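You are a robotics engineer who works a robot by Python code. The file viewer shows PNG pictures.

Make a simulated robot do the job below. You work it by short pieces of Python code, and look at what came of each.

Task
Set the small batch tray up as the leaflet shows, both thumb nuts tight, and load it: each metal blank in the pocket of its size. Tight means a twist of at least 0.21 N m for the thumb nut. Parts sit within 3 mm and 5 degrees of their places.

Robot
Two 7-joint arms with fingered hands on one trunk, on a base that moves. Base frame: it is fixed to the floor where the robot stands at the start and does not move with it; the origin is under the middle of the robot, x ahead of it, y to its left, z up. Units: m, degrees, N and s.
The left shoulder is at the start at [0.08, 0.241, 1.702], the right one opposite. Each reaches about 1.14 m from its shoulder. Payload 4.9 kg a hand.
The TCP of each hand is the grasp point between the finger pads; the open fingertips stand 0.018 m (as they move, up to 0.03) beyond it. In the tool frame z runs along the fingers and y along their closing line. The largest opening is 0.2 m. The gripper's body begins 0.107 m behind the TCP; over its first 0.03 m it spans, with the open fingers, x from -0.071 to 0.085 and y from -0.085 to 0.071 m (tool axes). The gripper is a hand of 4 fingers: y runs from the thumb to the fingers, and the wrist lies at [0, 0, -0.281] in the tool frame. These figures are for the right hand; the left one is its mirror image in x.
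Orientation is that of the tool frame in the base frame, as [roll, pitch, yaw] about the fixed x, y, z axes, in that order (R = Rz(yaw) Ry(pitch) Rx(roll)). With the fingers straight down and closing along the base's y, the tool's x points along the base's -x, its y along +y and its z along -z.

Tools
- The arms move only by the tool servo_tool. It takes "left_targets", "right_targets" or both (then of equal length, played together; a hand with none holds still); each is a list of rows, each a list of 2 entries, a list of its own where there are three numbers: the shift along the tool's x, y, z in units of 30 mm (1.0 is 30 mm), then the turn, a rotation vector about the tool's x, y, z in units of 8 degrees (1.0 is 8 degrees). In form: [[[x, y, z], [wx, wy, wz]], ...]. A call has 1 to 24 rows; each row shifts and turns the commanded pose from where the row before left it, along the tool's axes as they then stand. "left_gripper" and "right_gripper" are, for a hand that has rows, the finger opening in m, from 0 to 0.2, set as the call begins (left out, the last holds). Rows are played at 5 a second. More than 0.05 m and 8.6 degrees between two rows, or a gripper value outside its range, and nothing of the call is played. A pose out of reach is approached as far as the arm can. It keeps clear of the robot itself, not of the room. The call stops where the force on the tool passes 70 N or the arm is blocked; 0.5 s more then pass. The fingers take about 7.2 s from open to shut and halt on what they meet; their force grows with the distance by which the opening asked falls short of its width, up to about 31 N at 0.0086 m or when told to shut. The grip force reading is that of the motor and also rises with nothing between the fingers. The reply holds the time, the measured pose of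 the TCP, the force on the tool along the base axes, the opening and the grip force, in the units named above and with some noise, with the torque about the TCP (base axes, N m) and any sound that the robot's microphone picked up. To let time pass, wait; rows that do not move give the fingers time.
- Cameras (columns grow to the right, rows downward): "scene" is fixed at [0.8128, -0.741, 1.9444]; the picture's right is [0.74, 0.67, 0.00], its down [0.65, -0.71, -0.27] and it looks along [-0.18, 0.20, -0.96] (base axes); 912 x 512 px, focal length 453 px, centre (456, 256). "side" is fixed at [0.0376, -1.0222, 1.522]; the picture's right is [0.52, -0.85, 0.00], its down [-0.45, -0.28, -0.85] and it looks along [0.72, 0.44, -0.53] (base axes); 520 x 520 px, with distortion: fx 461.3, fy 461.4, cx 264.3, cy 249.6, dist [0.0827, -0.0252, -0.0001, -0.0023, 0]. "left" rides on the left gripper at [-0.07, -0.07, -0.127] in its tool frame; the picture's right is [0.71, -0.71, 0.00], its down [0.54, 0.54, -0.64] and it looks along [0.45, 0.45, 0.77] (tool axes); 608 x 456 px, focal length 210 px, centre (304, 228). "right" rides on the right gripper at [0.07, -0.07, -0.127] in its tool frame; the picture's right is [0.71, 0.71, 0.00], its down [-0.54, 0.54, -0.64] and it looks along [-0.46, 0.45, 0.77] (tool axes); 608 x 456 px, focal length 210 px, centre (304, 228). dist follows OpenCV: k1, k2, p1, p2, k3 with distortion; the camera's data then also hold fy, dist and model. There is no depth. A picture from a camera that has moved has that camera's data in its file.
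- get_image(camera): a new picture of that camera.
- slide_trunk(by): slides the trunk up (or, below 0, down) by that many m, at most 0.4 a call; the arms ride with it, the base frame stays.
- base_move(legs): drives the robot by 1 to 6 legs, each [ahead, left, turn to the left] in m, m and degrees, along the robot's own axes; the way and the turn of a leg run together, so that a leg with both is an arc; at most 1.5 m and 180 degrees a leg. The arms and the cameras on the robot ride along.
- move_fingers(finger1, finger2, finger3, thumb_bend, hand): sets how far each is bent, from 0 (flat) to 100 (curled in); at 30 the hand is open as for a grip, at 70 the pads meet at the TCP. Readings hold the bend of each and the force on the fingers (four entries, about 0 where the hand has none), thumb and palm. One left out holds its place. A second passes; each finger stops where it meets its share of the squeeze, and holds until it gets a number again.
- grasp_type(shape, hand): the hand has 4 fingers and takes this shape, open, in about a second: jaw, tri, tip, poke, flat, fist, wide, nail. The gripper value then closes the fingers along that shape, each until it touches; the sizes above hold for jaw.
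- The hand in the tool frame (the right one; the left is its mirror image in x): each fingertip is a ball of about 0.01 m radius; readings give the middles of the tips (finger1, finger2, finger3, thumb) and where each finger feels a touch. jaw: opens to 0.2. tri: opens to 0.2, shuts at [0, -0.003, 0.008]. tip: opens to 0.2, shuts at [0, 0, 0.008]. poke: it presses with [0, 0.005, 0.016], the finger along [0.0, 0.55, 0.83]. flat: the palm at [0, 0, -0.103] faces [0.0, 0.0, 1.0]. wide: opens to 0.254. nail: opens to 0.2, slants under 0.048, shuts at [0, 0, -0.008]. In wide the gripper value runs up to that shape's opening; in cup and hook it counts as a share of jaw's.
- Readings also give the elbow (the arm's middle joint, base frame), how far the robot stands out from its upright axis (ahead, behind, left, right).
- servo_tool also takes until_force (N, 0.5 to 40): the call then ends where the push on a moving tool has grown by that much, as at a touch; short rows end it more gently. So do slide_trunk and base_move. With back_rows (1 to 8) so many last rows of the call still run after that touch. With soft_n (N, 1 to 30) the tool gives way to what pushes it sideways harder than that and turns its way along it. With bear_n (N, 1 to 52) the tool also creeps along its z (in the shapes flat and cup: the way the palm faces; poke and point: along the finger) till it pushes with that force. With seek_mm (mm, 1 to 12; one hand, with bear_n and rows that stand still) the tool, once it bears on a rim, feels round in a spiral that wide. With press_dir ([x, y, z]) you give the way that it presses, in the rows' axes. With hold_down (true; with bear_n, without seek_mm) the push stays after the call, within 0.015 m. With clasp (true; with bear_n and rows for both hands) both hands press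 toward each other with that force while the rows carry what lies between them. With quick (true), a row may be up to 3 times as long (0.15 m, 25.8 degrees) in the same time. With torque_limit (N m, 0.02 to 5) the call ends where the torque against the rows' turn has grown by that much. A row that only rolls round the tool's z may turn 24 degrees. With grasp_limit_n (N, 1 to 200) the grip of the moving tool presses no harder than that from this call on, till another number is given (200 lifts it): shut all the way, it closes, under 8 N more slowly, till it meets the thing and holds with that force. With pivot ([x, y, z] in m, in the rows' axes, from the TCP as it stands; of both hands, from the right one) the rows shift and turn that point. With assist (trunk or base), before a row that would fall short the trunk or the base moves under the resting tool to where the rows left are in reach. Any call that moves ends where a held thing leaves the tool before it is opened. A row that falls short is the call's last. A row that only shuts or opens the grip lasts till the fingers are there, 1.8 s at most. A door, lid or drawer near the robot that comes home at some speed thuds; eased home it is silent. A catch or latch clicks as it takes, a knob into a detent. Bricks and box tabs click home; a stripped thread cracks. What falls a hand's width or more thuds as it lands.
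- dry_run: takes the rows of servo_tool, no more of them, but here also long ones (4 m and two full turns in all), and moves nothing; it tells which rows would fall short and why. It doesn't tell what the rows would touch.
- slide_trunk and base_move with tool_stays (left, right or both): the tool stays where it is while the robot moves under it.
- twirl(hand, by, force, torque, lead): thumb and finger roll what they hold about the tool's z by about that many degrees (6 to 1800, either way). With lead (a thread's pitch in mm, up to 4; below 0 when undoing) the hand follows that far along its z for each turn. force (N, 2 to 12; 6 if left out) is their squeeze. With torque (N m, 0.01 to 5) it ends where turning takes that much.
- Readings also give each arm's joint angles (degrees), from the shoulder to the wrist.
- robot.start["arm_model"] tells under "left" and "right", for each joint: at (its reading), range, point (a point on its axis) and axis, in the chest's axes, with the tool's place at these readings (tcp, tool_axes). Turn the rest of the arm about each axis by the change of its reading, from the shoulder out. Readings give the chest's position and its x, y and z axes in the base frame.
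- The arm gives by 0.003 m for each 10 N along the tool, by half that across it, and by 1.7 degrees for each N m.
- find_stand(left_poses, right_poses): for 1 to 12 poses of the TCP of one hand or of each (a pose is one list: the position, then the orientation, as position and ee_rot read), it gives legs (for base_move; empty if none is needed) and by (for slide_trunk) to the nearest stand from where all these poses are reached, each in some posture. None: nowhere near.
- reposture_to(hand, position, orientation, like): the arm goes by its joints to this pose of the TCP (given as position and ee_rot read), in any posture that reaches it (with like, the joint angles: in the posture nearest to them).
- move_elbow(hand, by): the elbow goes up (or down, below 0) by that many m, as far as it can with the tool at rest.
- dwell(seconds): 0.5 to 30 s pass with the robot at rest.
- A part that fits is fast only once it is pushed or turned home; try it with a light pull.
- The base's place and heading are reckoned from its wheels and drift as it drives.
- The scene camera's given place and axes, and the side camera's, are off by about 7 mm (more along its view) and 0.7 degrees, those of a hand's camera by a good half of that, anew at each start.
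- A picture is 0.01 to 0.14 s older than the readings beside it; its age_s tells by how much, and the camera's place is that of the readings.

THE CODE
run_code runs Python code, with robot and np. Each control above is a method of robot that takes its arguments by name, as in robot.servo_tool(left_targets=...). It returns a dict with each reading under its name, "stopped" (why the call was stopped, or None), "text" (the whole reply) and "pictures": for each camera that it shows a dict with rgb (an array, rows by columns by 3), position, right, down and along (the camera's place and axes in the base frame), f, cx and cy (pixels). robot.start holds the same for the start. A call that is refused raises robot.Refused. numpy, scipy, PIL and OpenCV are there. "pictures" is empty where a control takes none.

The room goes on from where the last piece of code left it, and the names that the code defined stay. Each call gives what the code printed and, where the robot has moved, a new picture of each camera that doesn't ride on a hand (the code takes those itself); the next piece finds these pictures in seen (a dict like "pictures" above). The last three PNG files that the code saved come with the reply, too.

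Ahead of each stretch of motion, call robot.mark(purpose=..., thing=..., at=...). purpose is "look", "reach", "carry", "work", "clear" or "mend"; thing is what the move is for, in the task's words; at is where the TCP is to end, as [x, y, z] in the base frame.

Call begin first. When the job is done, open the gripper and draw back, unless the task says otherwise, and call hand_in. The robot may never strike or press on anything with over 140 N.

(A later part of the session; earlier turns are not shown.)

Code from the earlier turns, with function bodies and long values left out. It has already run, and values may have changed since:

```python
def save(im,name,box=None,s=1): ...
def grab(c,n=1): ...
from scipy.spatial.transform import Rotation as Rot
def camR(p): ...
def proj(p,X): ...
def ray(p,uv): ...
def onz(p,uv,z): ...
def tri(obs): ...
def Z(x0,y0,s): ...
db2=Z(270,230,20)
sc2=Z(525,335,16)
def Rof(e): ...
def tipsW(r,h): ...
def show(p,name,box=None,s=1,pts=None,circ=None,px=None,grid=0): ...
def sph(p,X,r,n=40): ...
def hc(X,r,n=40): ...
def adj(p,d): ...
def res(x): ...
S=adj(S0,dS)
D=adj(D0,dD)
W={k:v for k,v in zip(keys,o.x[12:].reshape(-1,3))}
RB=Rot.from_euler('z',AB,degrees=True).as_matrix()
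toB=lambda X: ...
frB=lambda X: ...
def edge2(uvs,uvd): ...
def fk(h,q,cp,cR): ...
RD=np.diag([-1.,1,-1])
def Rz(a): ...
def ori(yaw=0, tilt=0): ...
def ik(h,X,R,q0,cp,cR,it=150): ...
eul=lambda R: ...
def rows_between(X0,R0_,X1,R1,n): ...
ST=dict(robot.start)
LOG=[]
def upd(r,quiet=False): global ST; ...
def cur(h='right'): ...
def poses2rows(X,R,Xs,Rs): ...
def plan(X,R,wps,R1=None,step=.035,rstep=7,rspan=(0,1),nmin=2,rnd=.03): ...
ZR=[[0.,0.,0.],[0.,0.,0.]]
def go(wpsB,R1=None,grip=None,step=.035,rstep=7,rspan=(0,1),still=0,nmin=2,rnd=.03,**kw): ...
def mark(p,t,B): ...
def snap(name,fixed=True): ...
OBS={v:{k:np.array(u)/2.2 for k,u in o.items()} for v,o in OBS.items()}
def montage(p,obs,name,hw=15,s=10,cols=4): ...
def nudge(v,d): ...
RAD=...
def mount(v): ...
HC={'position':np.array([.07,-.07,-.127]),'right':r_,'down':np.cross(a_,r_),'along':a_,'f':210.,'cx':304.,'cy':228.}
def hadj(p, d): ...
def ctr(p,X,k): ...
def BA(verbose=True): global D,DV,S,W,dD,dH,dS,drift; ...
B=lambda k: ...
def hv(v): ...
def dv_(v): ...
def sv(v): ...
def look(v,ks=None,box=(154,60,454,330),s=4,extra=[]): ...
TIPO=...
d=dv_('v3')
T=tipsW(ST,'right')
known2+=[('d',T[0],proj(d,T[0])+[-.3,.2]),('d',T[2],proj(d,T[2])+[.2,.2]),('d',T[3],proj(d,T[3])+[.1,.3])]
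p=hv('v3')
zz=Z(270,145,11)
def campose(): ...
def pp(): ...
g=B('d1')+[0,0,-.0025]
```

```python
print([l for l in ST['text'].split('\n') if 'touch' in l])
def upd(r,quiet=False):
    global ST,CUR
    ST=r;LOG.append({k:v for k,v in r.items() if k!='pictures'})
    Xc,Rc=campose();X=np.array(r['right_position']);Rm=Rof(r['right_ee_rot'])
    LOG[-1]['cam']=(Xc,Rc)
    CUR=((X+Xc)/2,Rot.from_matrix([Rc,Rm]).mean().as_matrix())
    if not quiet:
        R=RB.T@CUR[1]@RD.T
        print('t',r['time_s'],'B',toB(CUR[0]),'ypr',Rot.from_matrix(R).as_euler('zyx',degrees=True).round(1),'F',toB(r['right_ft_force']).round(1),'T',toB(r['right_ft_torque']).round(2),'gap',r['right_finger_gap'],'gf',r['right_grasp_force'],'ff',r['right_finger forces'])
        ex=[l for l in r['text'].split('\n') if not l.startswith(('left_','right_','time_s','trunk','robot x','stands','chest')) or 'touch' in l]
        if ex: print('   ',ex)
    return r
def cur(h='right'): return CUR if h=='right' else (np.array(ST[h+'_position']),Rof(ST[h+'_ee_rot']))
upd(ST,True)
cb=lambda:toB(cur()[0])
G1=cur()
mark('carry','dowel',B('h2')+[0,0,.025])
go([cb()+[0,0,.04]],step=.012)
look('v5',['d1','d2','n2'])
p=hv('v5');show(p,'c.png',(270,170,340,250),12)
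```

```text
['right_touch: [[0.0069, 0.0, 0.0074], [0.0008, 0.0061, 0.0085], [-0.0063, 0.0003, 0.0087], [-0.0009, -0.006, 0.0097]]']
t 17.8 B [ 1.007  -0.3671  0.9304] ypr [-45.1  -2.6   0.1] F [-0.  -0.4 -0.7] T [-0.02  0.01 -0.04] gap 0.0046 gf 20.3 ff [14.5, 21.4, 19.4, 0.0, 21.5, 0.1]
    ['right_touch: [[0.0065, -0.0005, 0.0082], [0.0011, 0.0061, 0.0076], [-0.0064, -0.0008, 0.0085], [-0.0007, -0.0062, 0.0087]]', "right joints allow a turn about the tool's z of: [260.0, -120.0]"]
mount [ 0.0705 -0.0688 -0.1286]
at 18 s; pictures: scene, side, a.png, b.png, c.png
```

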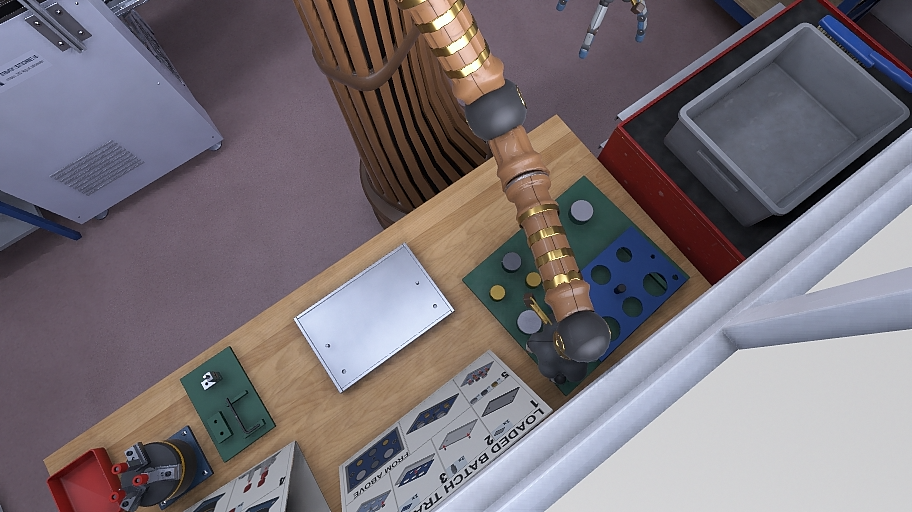

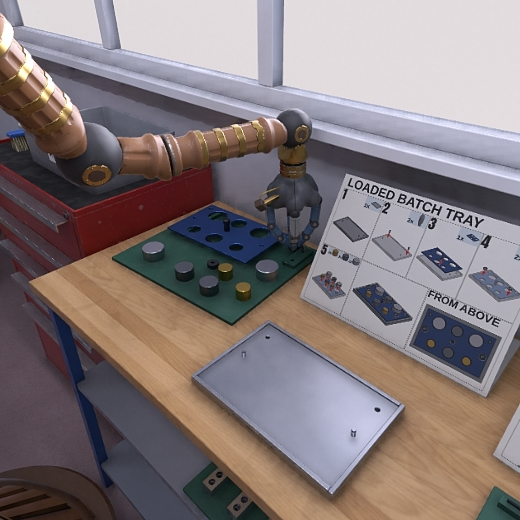

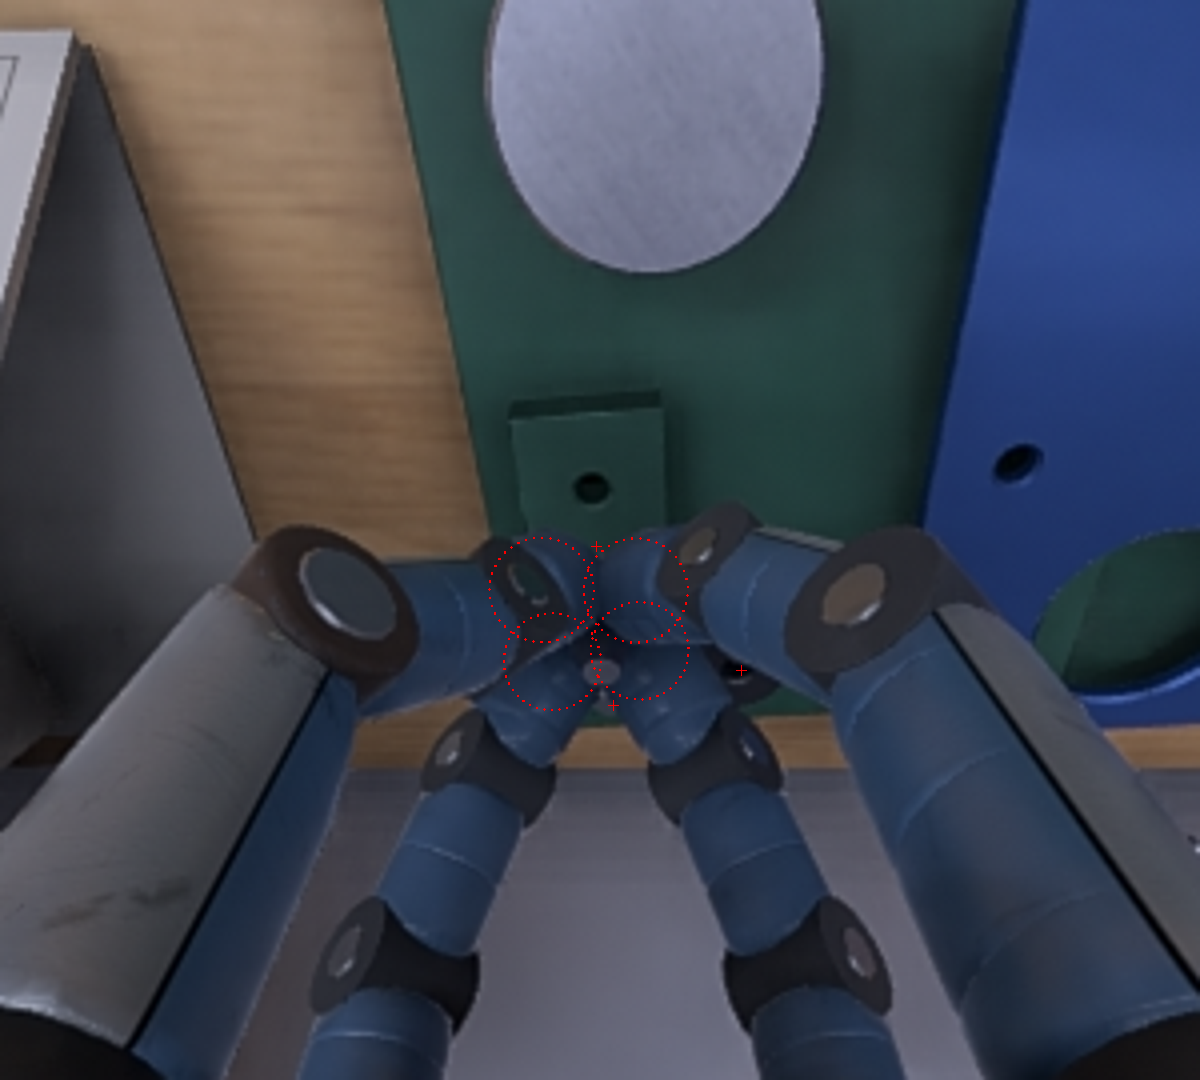

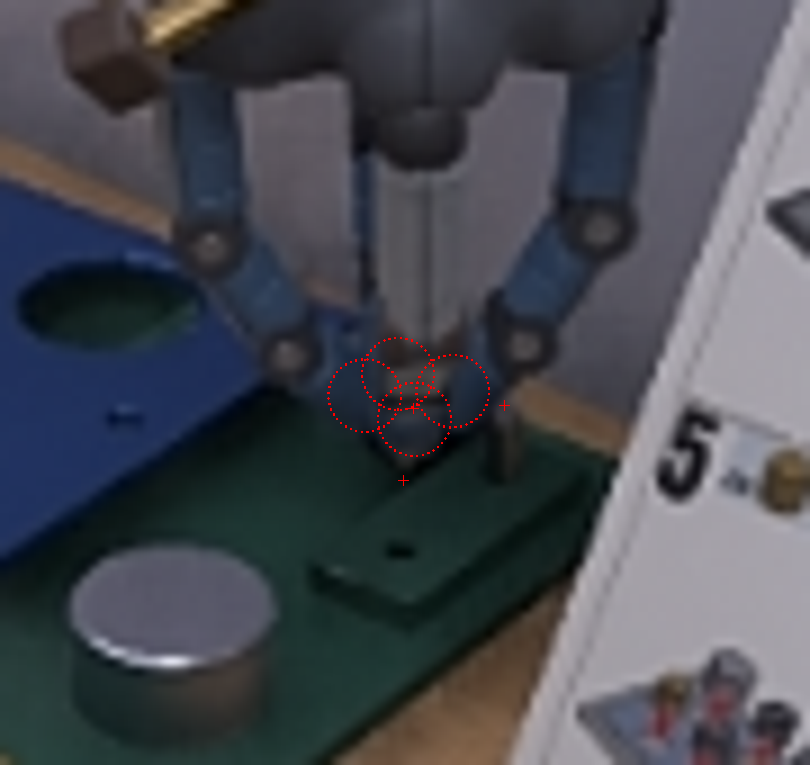

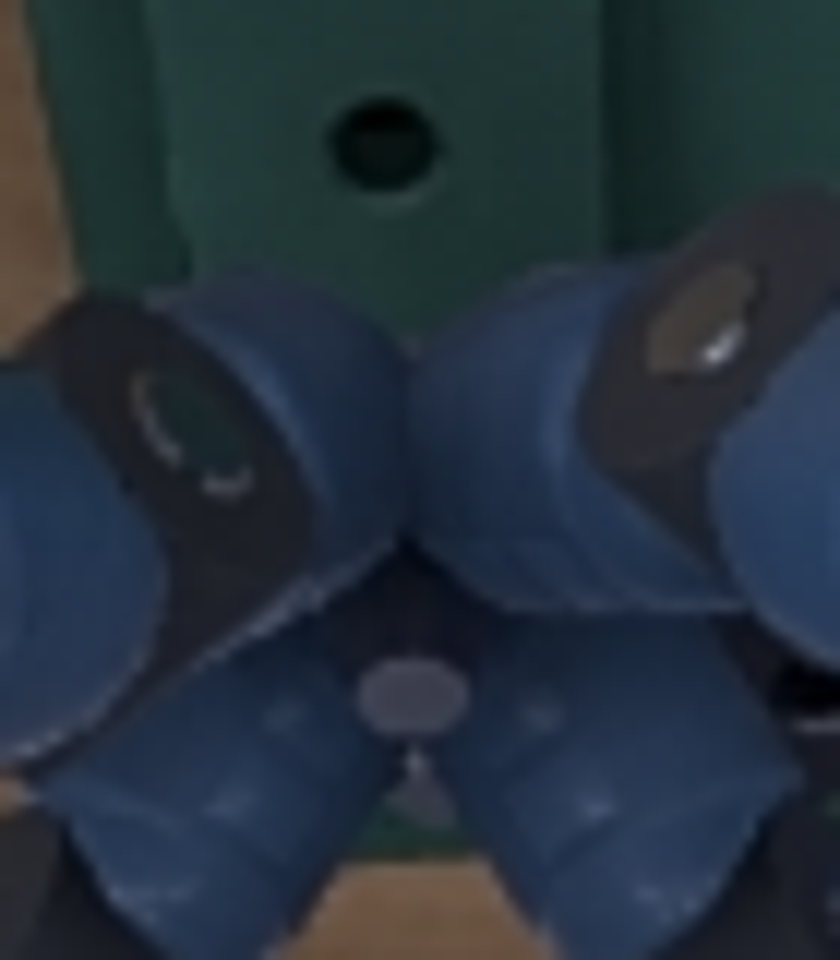

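```python
go([[.95,-.37,.955],[.79,-.42,.96],B('h2')+[0,0,.06]],G1[1],rnd=.08)
look('v6')
p=hv('v6');show(p,'c.png',None,2.2,pts=list(W.values()))
```

```text
t 22.4 B [ 0.7648 -0.7666  0.9259] ypr [-44.8  -2.5  -0. ] F [ 1.2 -0.2  0. ] T [-0.02 -0.   -0.01] gap 0.005 gf 19.7 ff [14.3, 19.4, 21.1, 0.0, 21.8, 0.0]
    ['right_touch: [[0.0052, -0.0009, 0.0085], [0.0, 0.0058, 0.0078], [-0.0059, 0.0001, 0.0082], [-0.0002, -0.0059, 0.009]]', "right joints allow a turn about the tool's z of: [320.0, -70.0]"]
mount [ 0.0705 -0.0687 -0.1271]
at 22 s; pictures: scene, side, a.png, b.png, c.png
```

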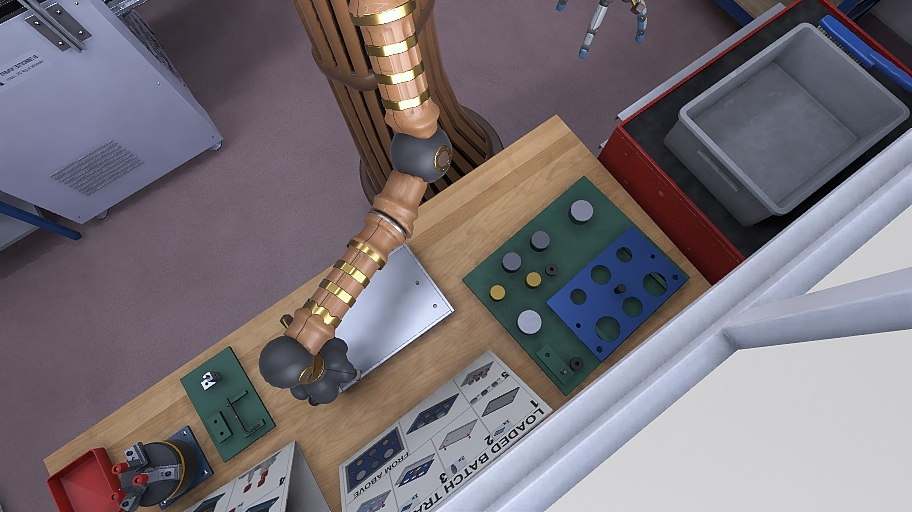

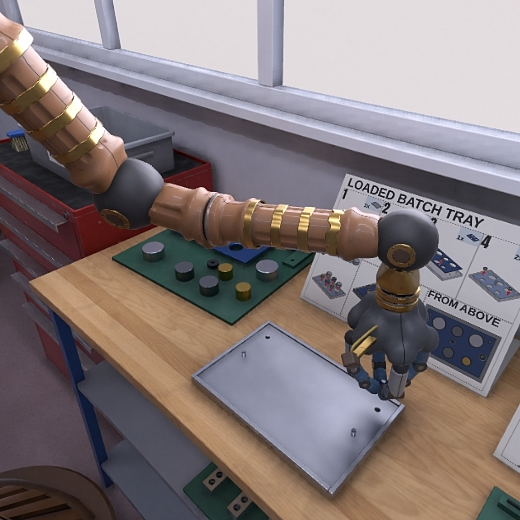

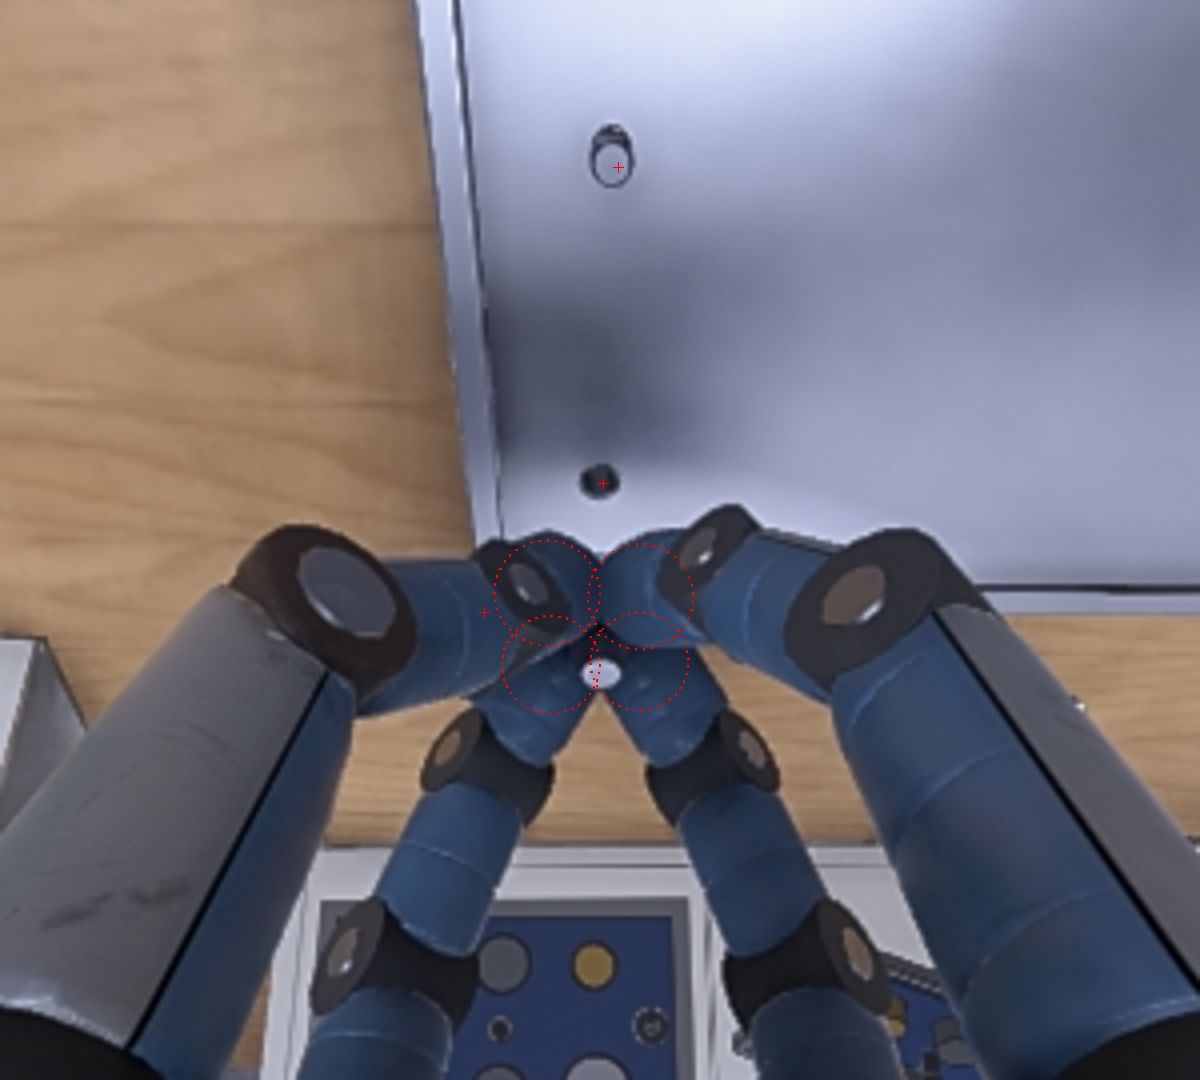

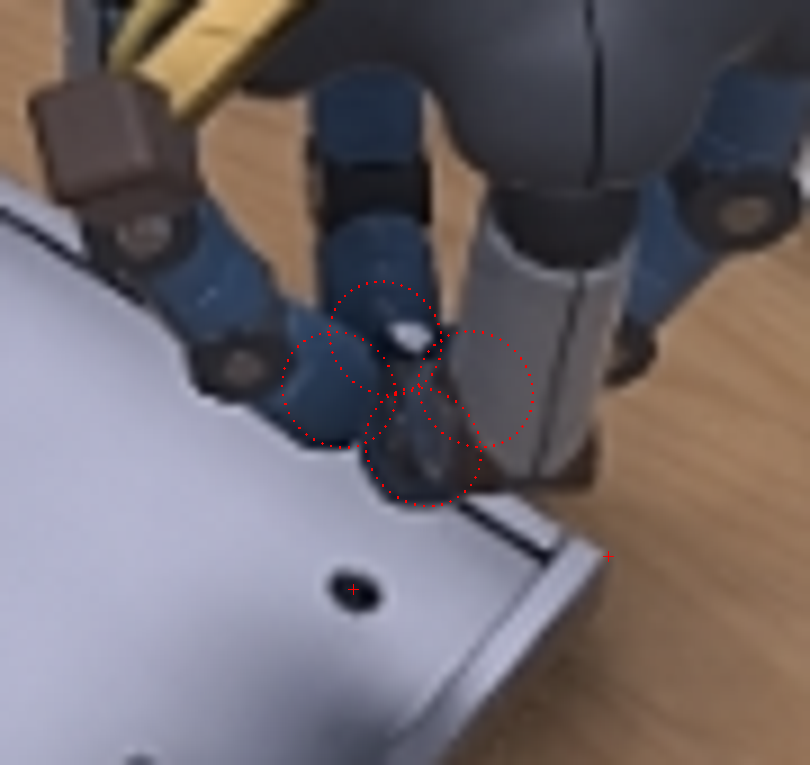

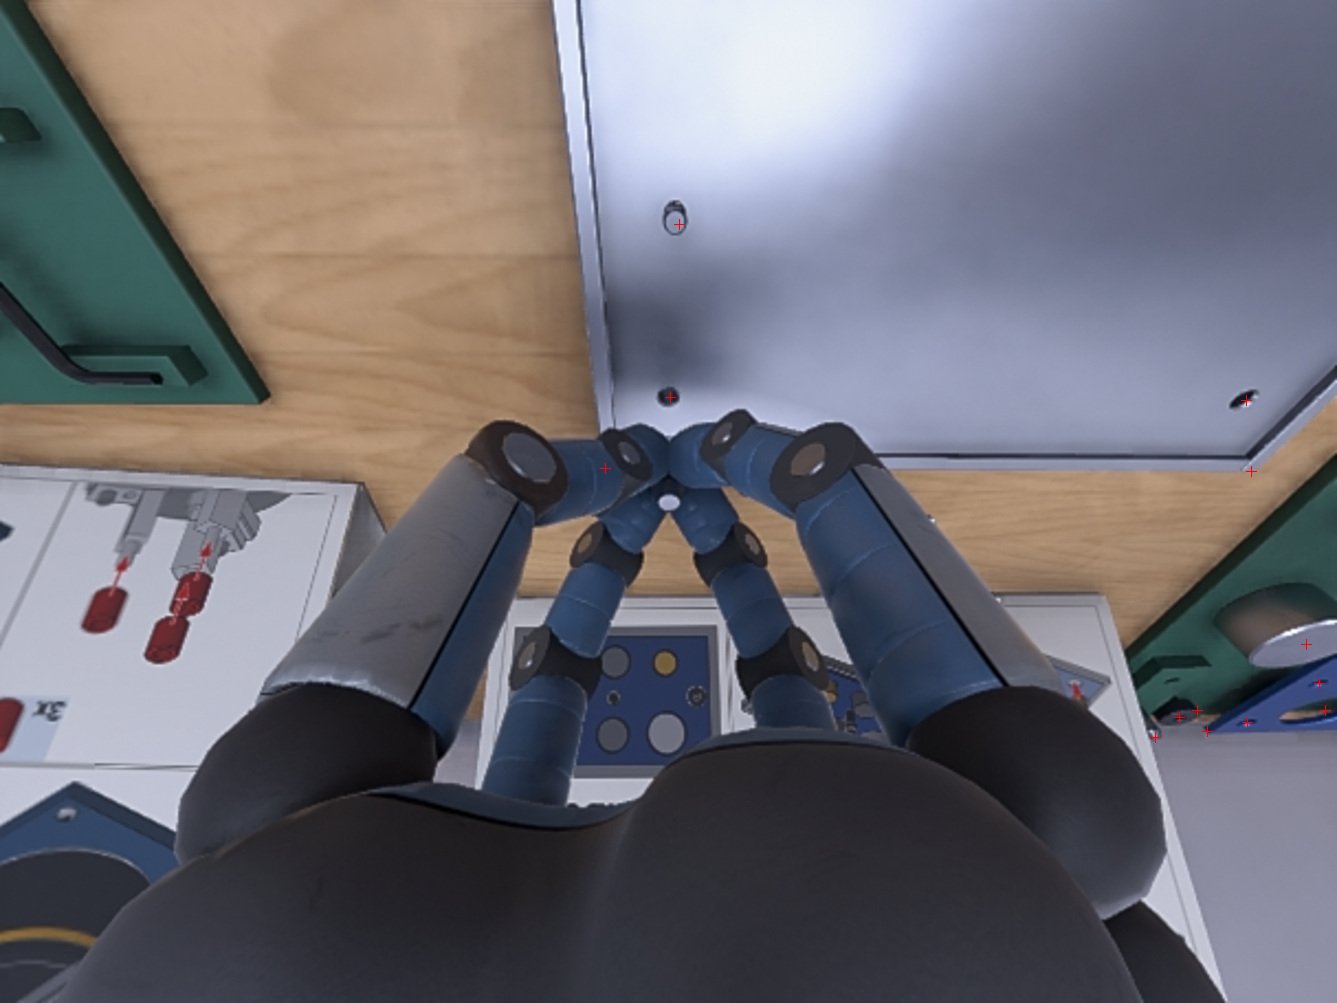

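```python
zz=Z(154,60,4)
OBS['v6']={'h2':zz(600,481),'st2':zz(612,164),'h1':np.array([1244,400])/2.2,'tc2':np.array([1249,471])/2.2}
OBS['v5']={'ps1':zz(1018,465)}
OBS['v4']={'ps1':zz(1096,566),'d2':zz(614,826)}
BA(False);print(B('h2'),B('h1'),B('st2'),B('st1'),B('d2'))
mark('carry','dowel',B('h2')+[0,0,.024])
h=B('h2')-[.0004,0,0]
go([h+[0,0,.038]],G1[1],step=.012,still=1)
```

```text
S [-0.0094 -0.     -0.0123] [-0.7349  0.169  -0.1479]
D [ 0.0068  0.0017 -0.0001] [0.2536 0.4223 0.2112]
H [ 0.     -0.0005  0.0007] [0.7871 0.1271 0.0238]
drift [ 0.0049 -0.0012 -0.0009] cost 43.57694142227409
[ 0.7617 -0.7656  0.8646] [ 0.7622 -0.5099  0.8647] [ 0.6924 -0.7635  0.8771] [ 0.6925 -0.5115  0.8772] [ 1.0573 -0.3632  0.8925]
t 23.2 B [ 0.7627 -0.7649  0.9035] ypr [-44.8  -2.5  -0. ] F [-0.1  0.5 -0.8] T [-0.01 -0.01  0.01] gap 0.005 gf 19.9 ff [14.3, 19.4, 21.2, 0.1, 22.3, 0.1]
    ['right_touch: [[0.0054, -0.0005, 0.0088], [0.0, 0.006, 0.0076], [-0.0065, 0.0004, 0.0079], [0.0002, -0.0055, 0.009]]', "right joints allow a turn about the tool's z of: [320.0, -70.0]"]
at 23 s; pictures: scene, side
```

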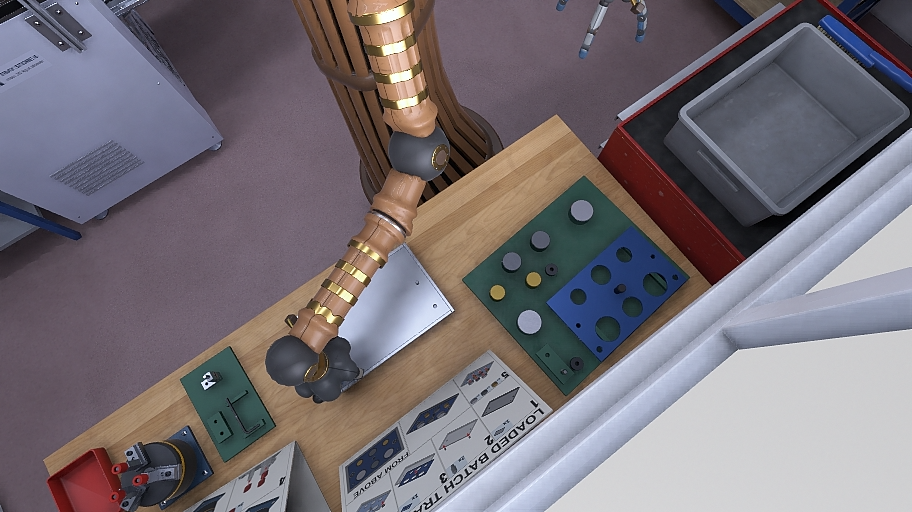

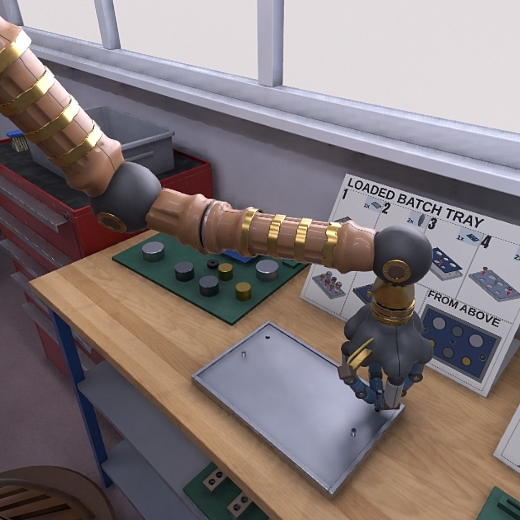

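```python
def steps(ds,**kw):
    X,R=cur();rows=[[list(map(float,R.T@frB(d)/.03)),[0.,0.,0.]] for d in ds]
    return upd(robot.servo_tool(right_targets=rows,**kw))
e=h-cb()
steps([[e[0],e[1],-.002]]+[[0,0,-.0015]]*11,until_force=5)
look('v7',['h2','st2'])
```

```text
t 25.9 B [ 0.7608 -0.7664  0.8913] ypr [-44.9  -2.5  -0.2] F [ 0.7 -2.7 -2. ] T [-0.1   0.01  0.02] gap 0.0049 gf 20.5 ff [13.8, 18.3, 22.3, 0.0, 21.8, 0.0]
    ['right_touch: [[0.0047, -0.0004, 0.0079], [0.0007, 0.0058, 0.0082], [-0.0059, 0.0001, 0.0088], [-0.0004, -0.0061, 0.0093]]', "right joints allow a turn about the tool's z of: [320.0, -70.0]", "stopped in row 11 (right hand): the force on the tool changed by as much as was asked; the commanded pose now lies on the row's line, as far along as the tool got"]
mount [ 0.0703 -0.0685 -0.1287]
at 26 s; pictures: scene, side, a.png, b.png
```

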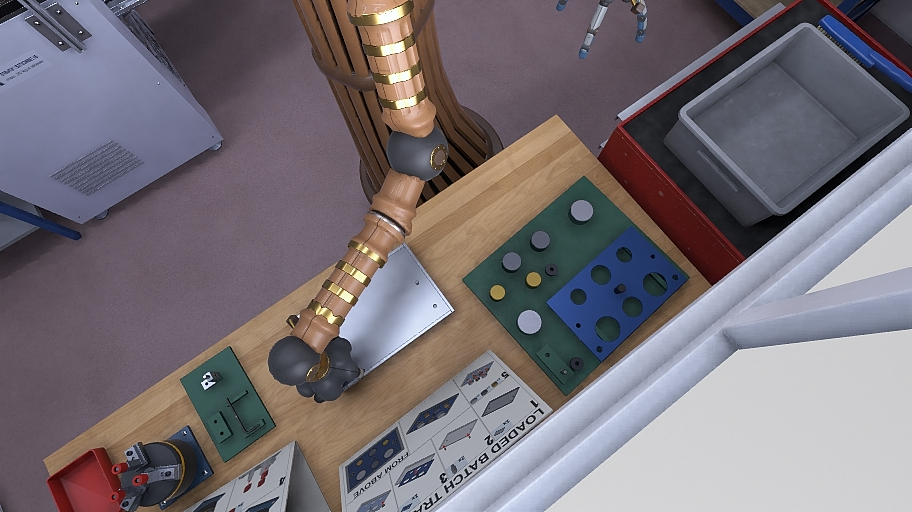

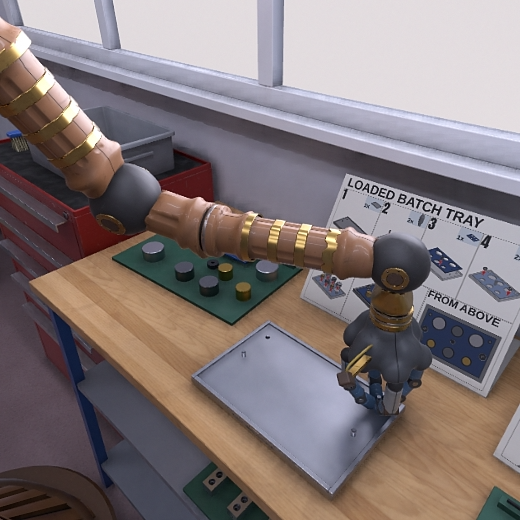

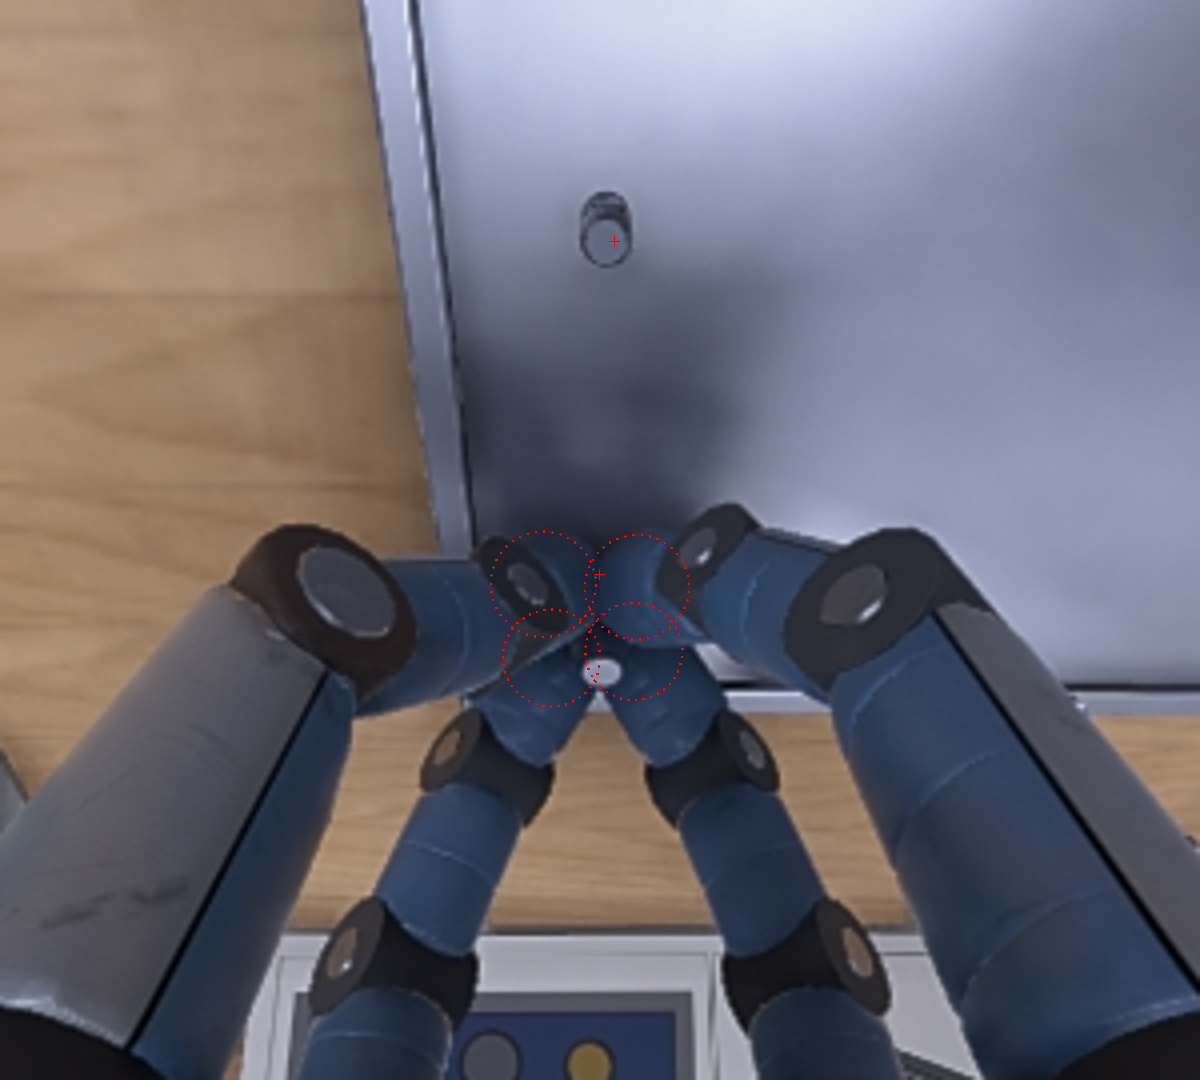

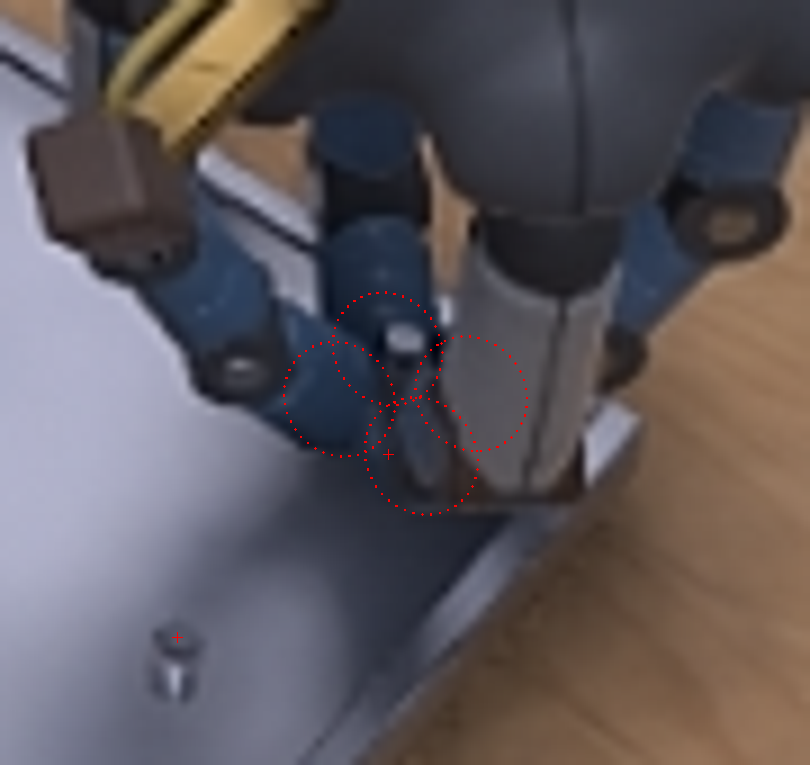

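```python
mark('work','dowel',B('h2')+[0,0,.022])
steps([[0,-.0005,-.001]]+[[0,0,-.001]]*11,until_force=16)
look('v8',['h2','st2'])
```

```text
t 28.8 B [ 0.761  -0.7669  0.8856] ypr [-44.8  -2.5  -0.2] F [-0.8 -1.4 13.6] T [-0.05  0.04  0.06] gap 0.0055 gf 20.0 ff [16.6, 20.5, 24.0, 0.0, 27.6, 0.0]
    ['right_touch: [[0.0063, -0.0005, 0.0082], [-0.0002, 0.0062, 0.0087], [-0.0062, -0.0004, 0.0083], [0.0005, -0.0074, 0.0104]]', "right joints allow a turn about the tool's z of: [320.0, -70.0]", 'heard: snap']
mount [ 0.071  -0.0688 -0.1276]
at 29 s; pictures: scene, side, a.png, b.png
```

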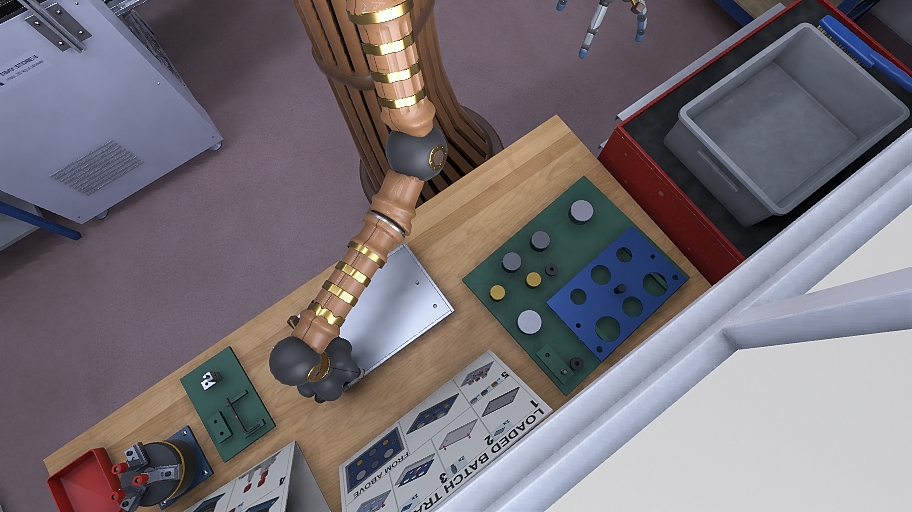

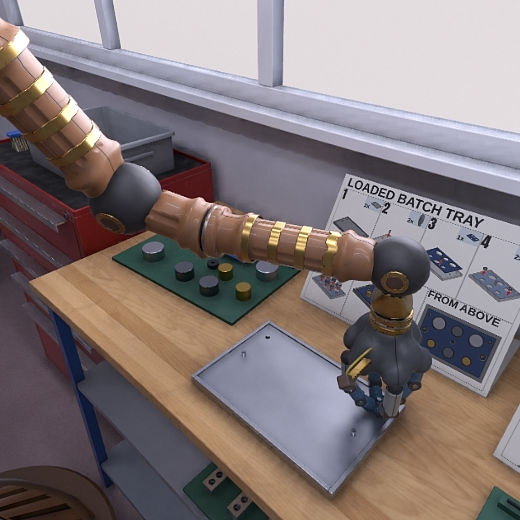

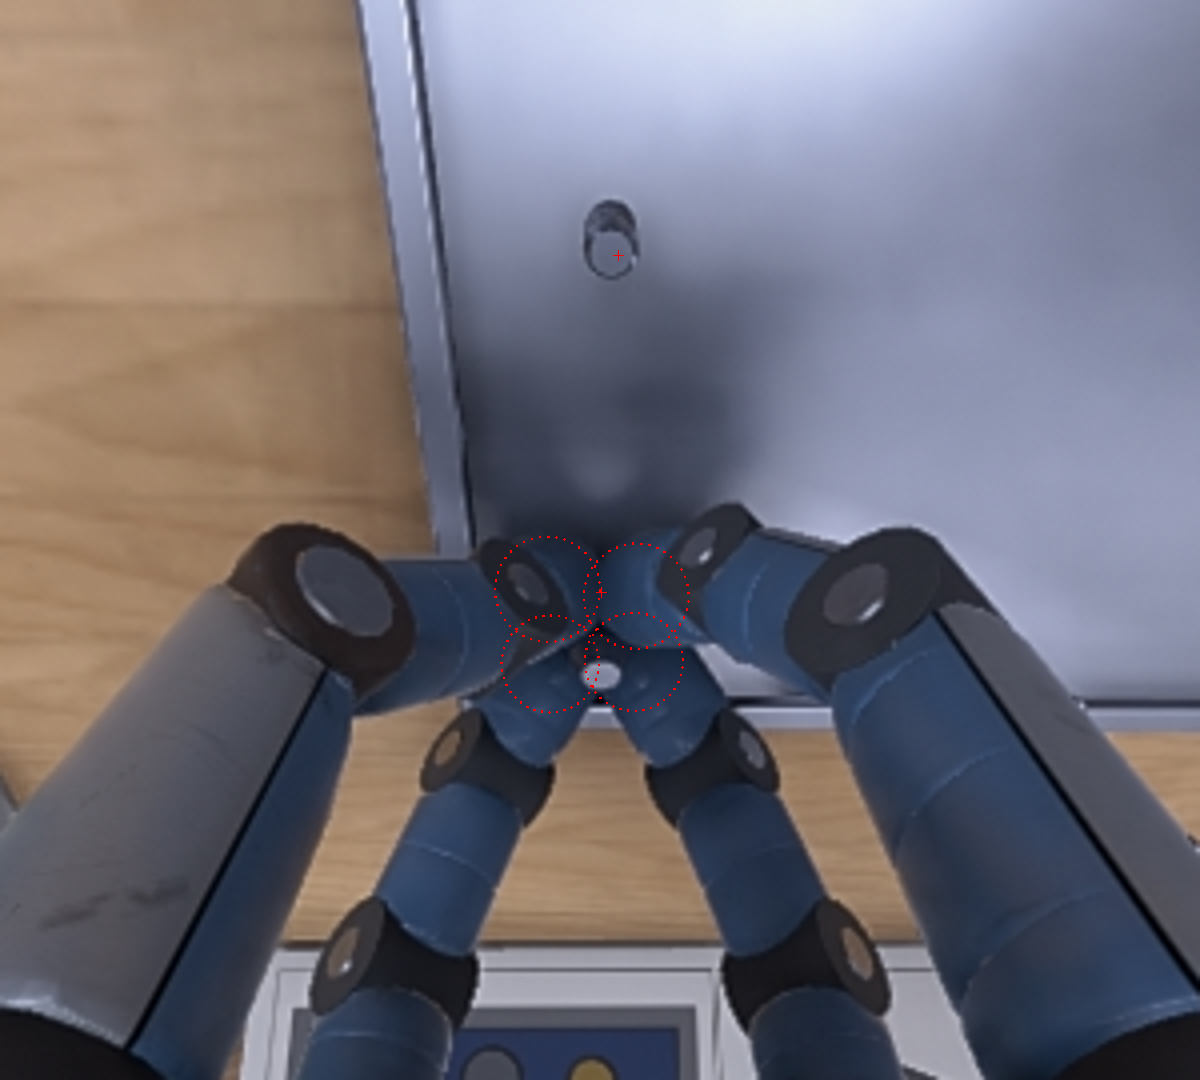

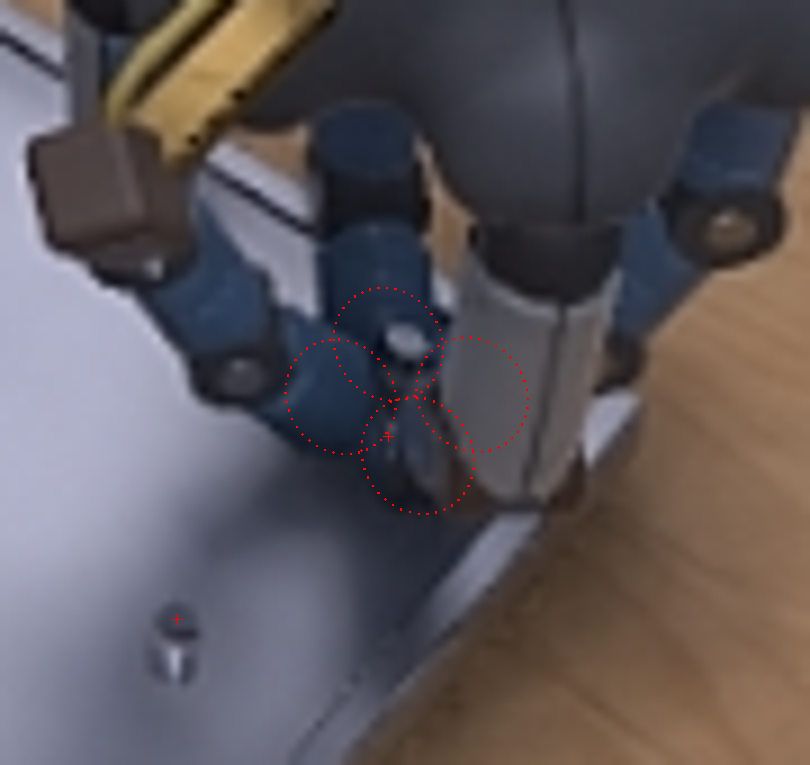

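```python
steps([[0,0,.0013]]*4+[[0,0,0]]*2)
```

```text
t 30.5 B [ 0.7609 -0.7668  0.886 ] ypr [-44.8  -2.6  -0.1] F [ 0.9 -1.4  3.2] T [ 0.01 -0.01  0.  ] gap 0.0054 gf 19.8 ff [14.6, 19.1, 23.4, 0.0, 22.7, 0.0]
    ['right_touch: [[0.0062, 0.0001, 0.0078], [0.0003, 0.0061, 0.0076], [-0.0064, 0.0003, 0.0082], [-0.0001, -0.006, 0.0094]]', "right joints allow a turn about the tool's z of: [320.0, -70.0]"]
at 30 s; pictures: scene, side
```

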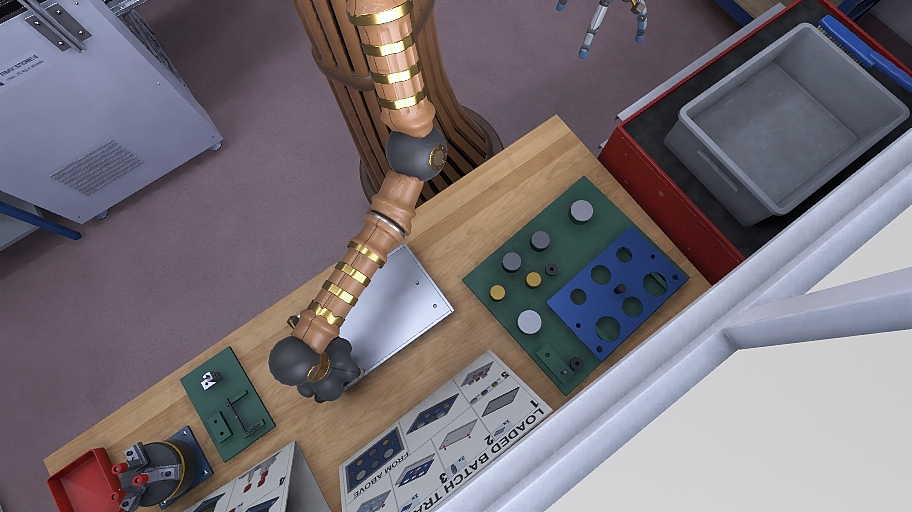

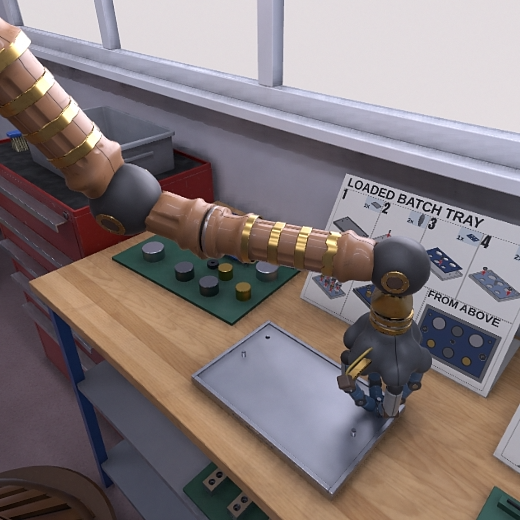

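```python
steps([[0,0,.0013]]*2+[[0,0,0]]*3)
```

```text
t 32.0 B [ 0.7603 -0.7667  0.8864] ypr [-44.8  -2.6  -0.1] F [ 2.3 -2.6 -2.5] T [-0.01 -0.08 -0.03] gap 0.0046 gf 19.9 ff [13.4, 18.4, 23.0, 0.1, 20.8, 0.0]
    ['right_touch: [[0.0064, -0.0004, 0.0081], [-0.0005, 0.0061, 0.0088], [-0.0056, 0.0, 0.0079], [-0.0007, -0.0063, 0.0088]]', "right joints allow a turn about the tool's z of: [320.0, -70.0]"]
at 32 s; pictures: scene, side
```

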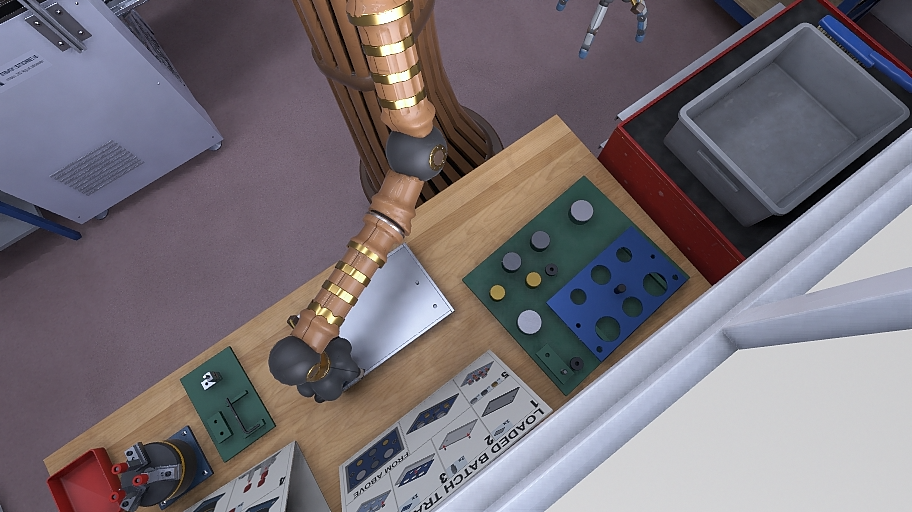

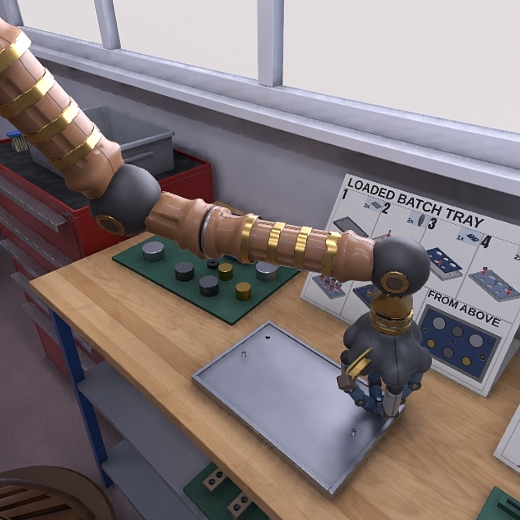

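```python
H2T=cb()
mark('clear','dowel',cb()+[0,0,.04])
upd(robot.servo_tool(right_targets=[ZR],right_gripper=0.022))
mark('reach','dowel',B('d2'))
TILT=11.5
g=B('d2')+[-.0016,0,-.001]
go([cb()+[0,0,.06],[.80,-.41,.955],[.98,-.365,.945],g+[-.004,0,.034]],ori(-45,TILT),rspan=(.1,.75),rnd=.07,step=.04)
look('v9')
s=sv('v9');wr=cur()[0]+cur()[1]@[0,0,-.281];print('wrist',toB(wr))
show(dv_('v9'),'c.png',(330,370,420,450),10,pts=[W['h2'],W['h2']+[0,0,.022]])
```

```text
t 33.1 B [ 0.7601 -0.7655  0.8872] ypr [-44.8  -2.5  -0. ] F [ 0.3  0.5 -0.4] T [ 0.01 -0.01 -0.03] gap 0.0229 gf 0.0 ff [0.0, 0.1, 0.1, 0.0, 0.1, 0.1]
    ["right joints allow a turn about the tool's z of: [320.0, -70.0]"]
t 37.4 B [ 1.0555 -0.3645  0.9264] ypr [-45.2 -11.5   0. ] F [ 0.6 -0.3 -0.9] T [-0.04 -0.02 -0.03] gap 0.0228 gf 0.1 ff [0.0, 0.0, 0.0, 0.0, 0.0, 0.0]
    ["right joints allow a turn about the tool's z of: [270.0, -120.0]"]
mount [ 0.071  -0.0707 -0.1268]
wrist [ 0.9994 -0.3646  1.2017]
at 37 s; pictures: scene, side, a.png, b.png, c.png
```

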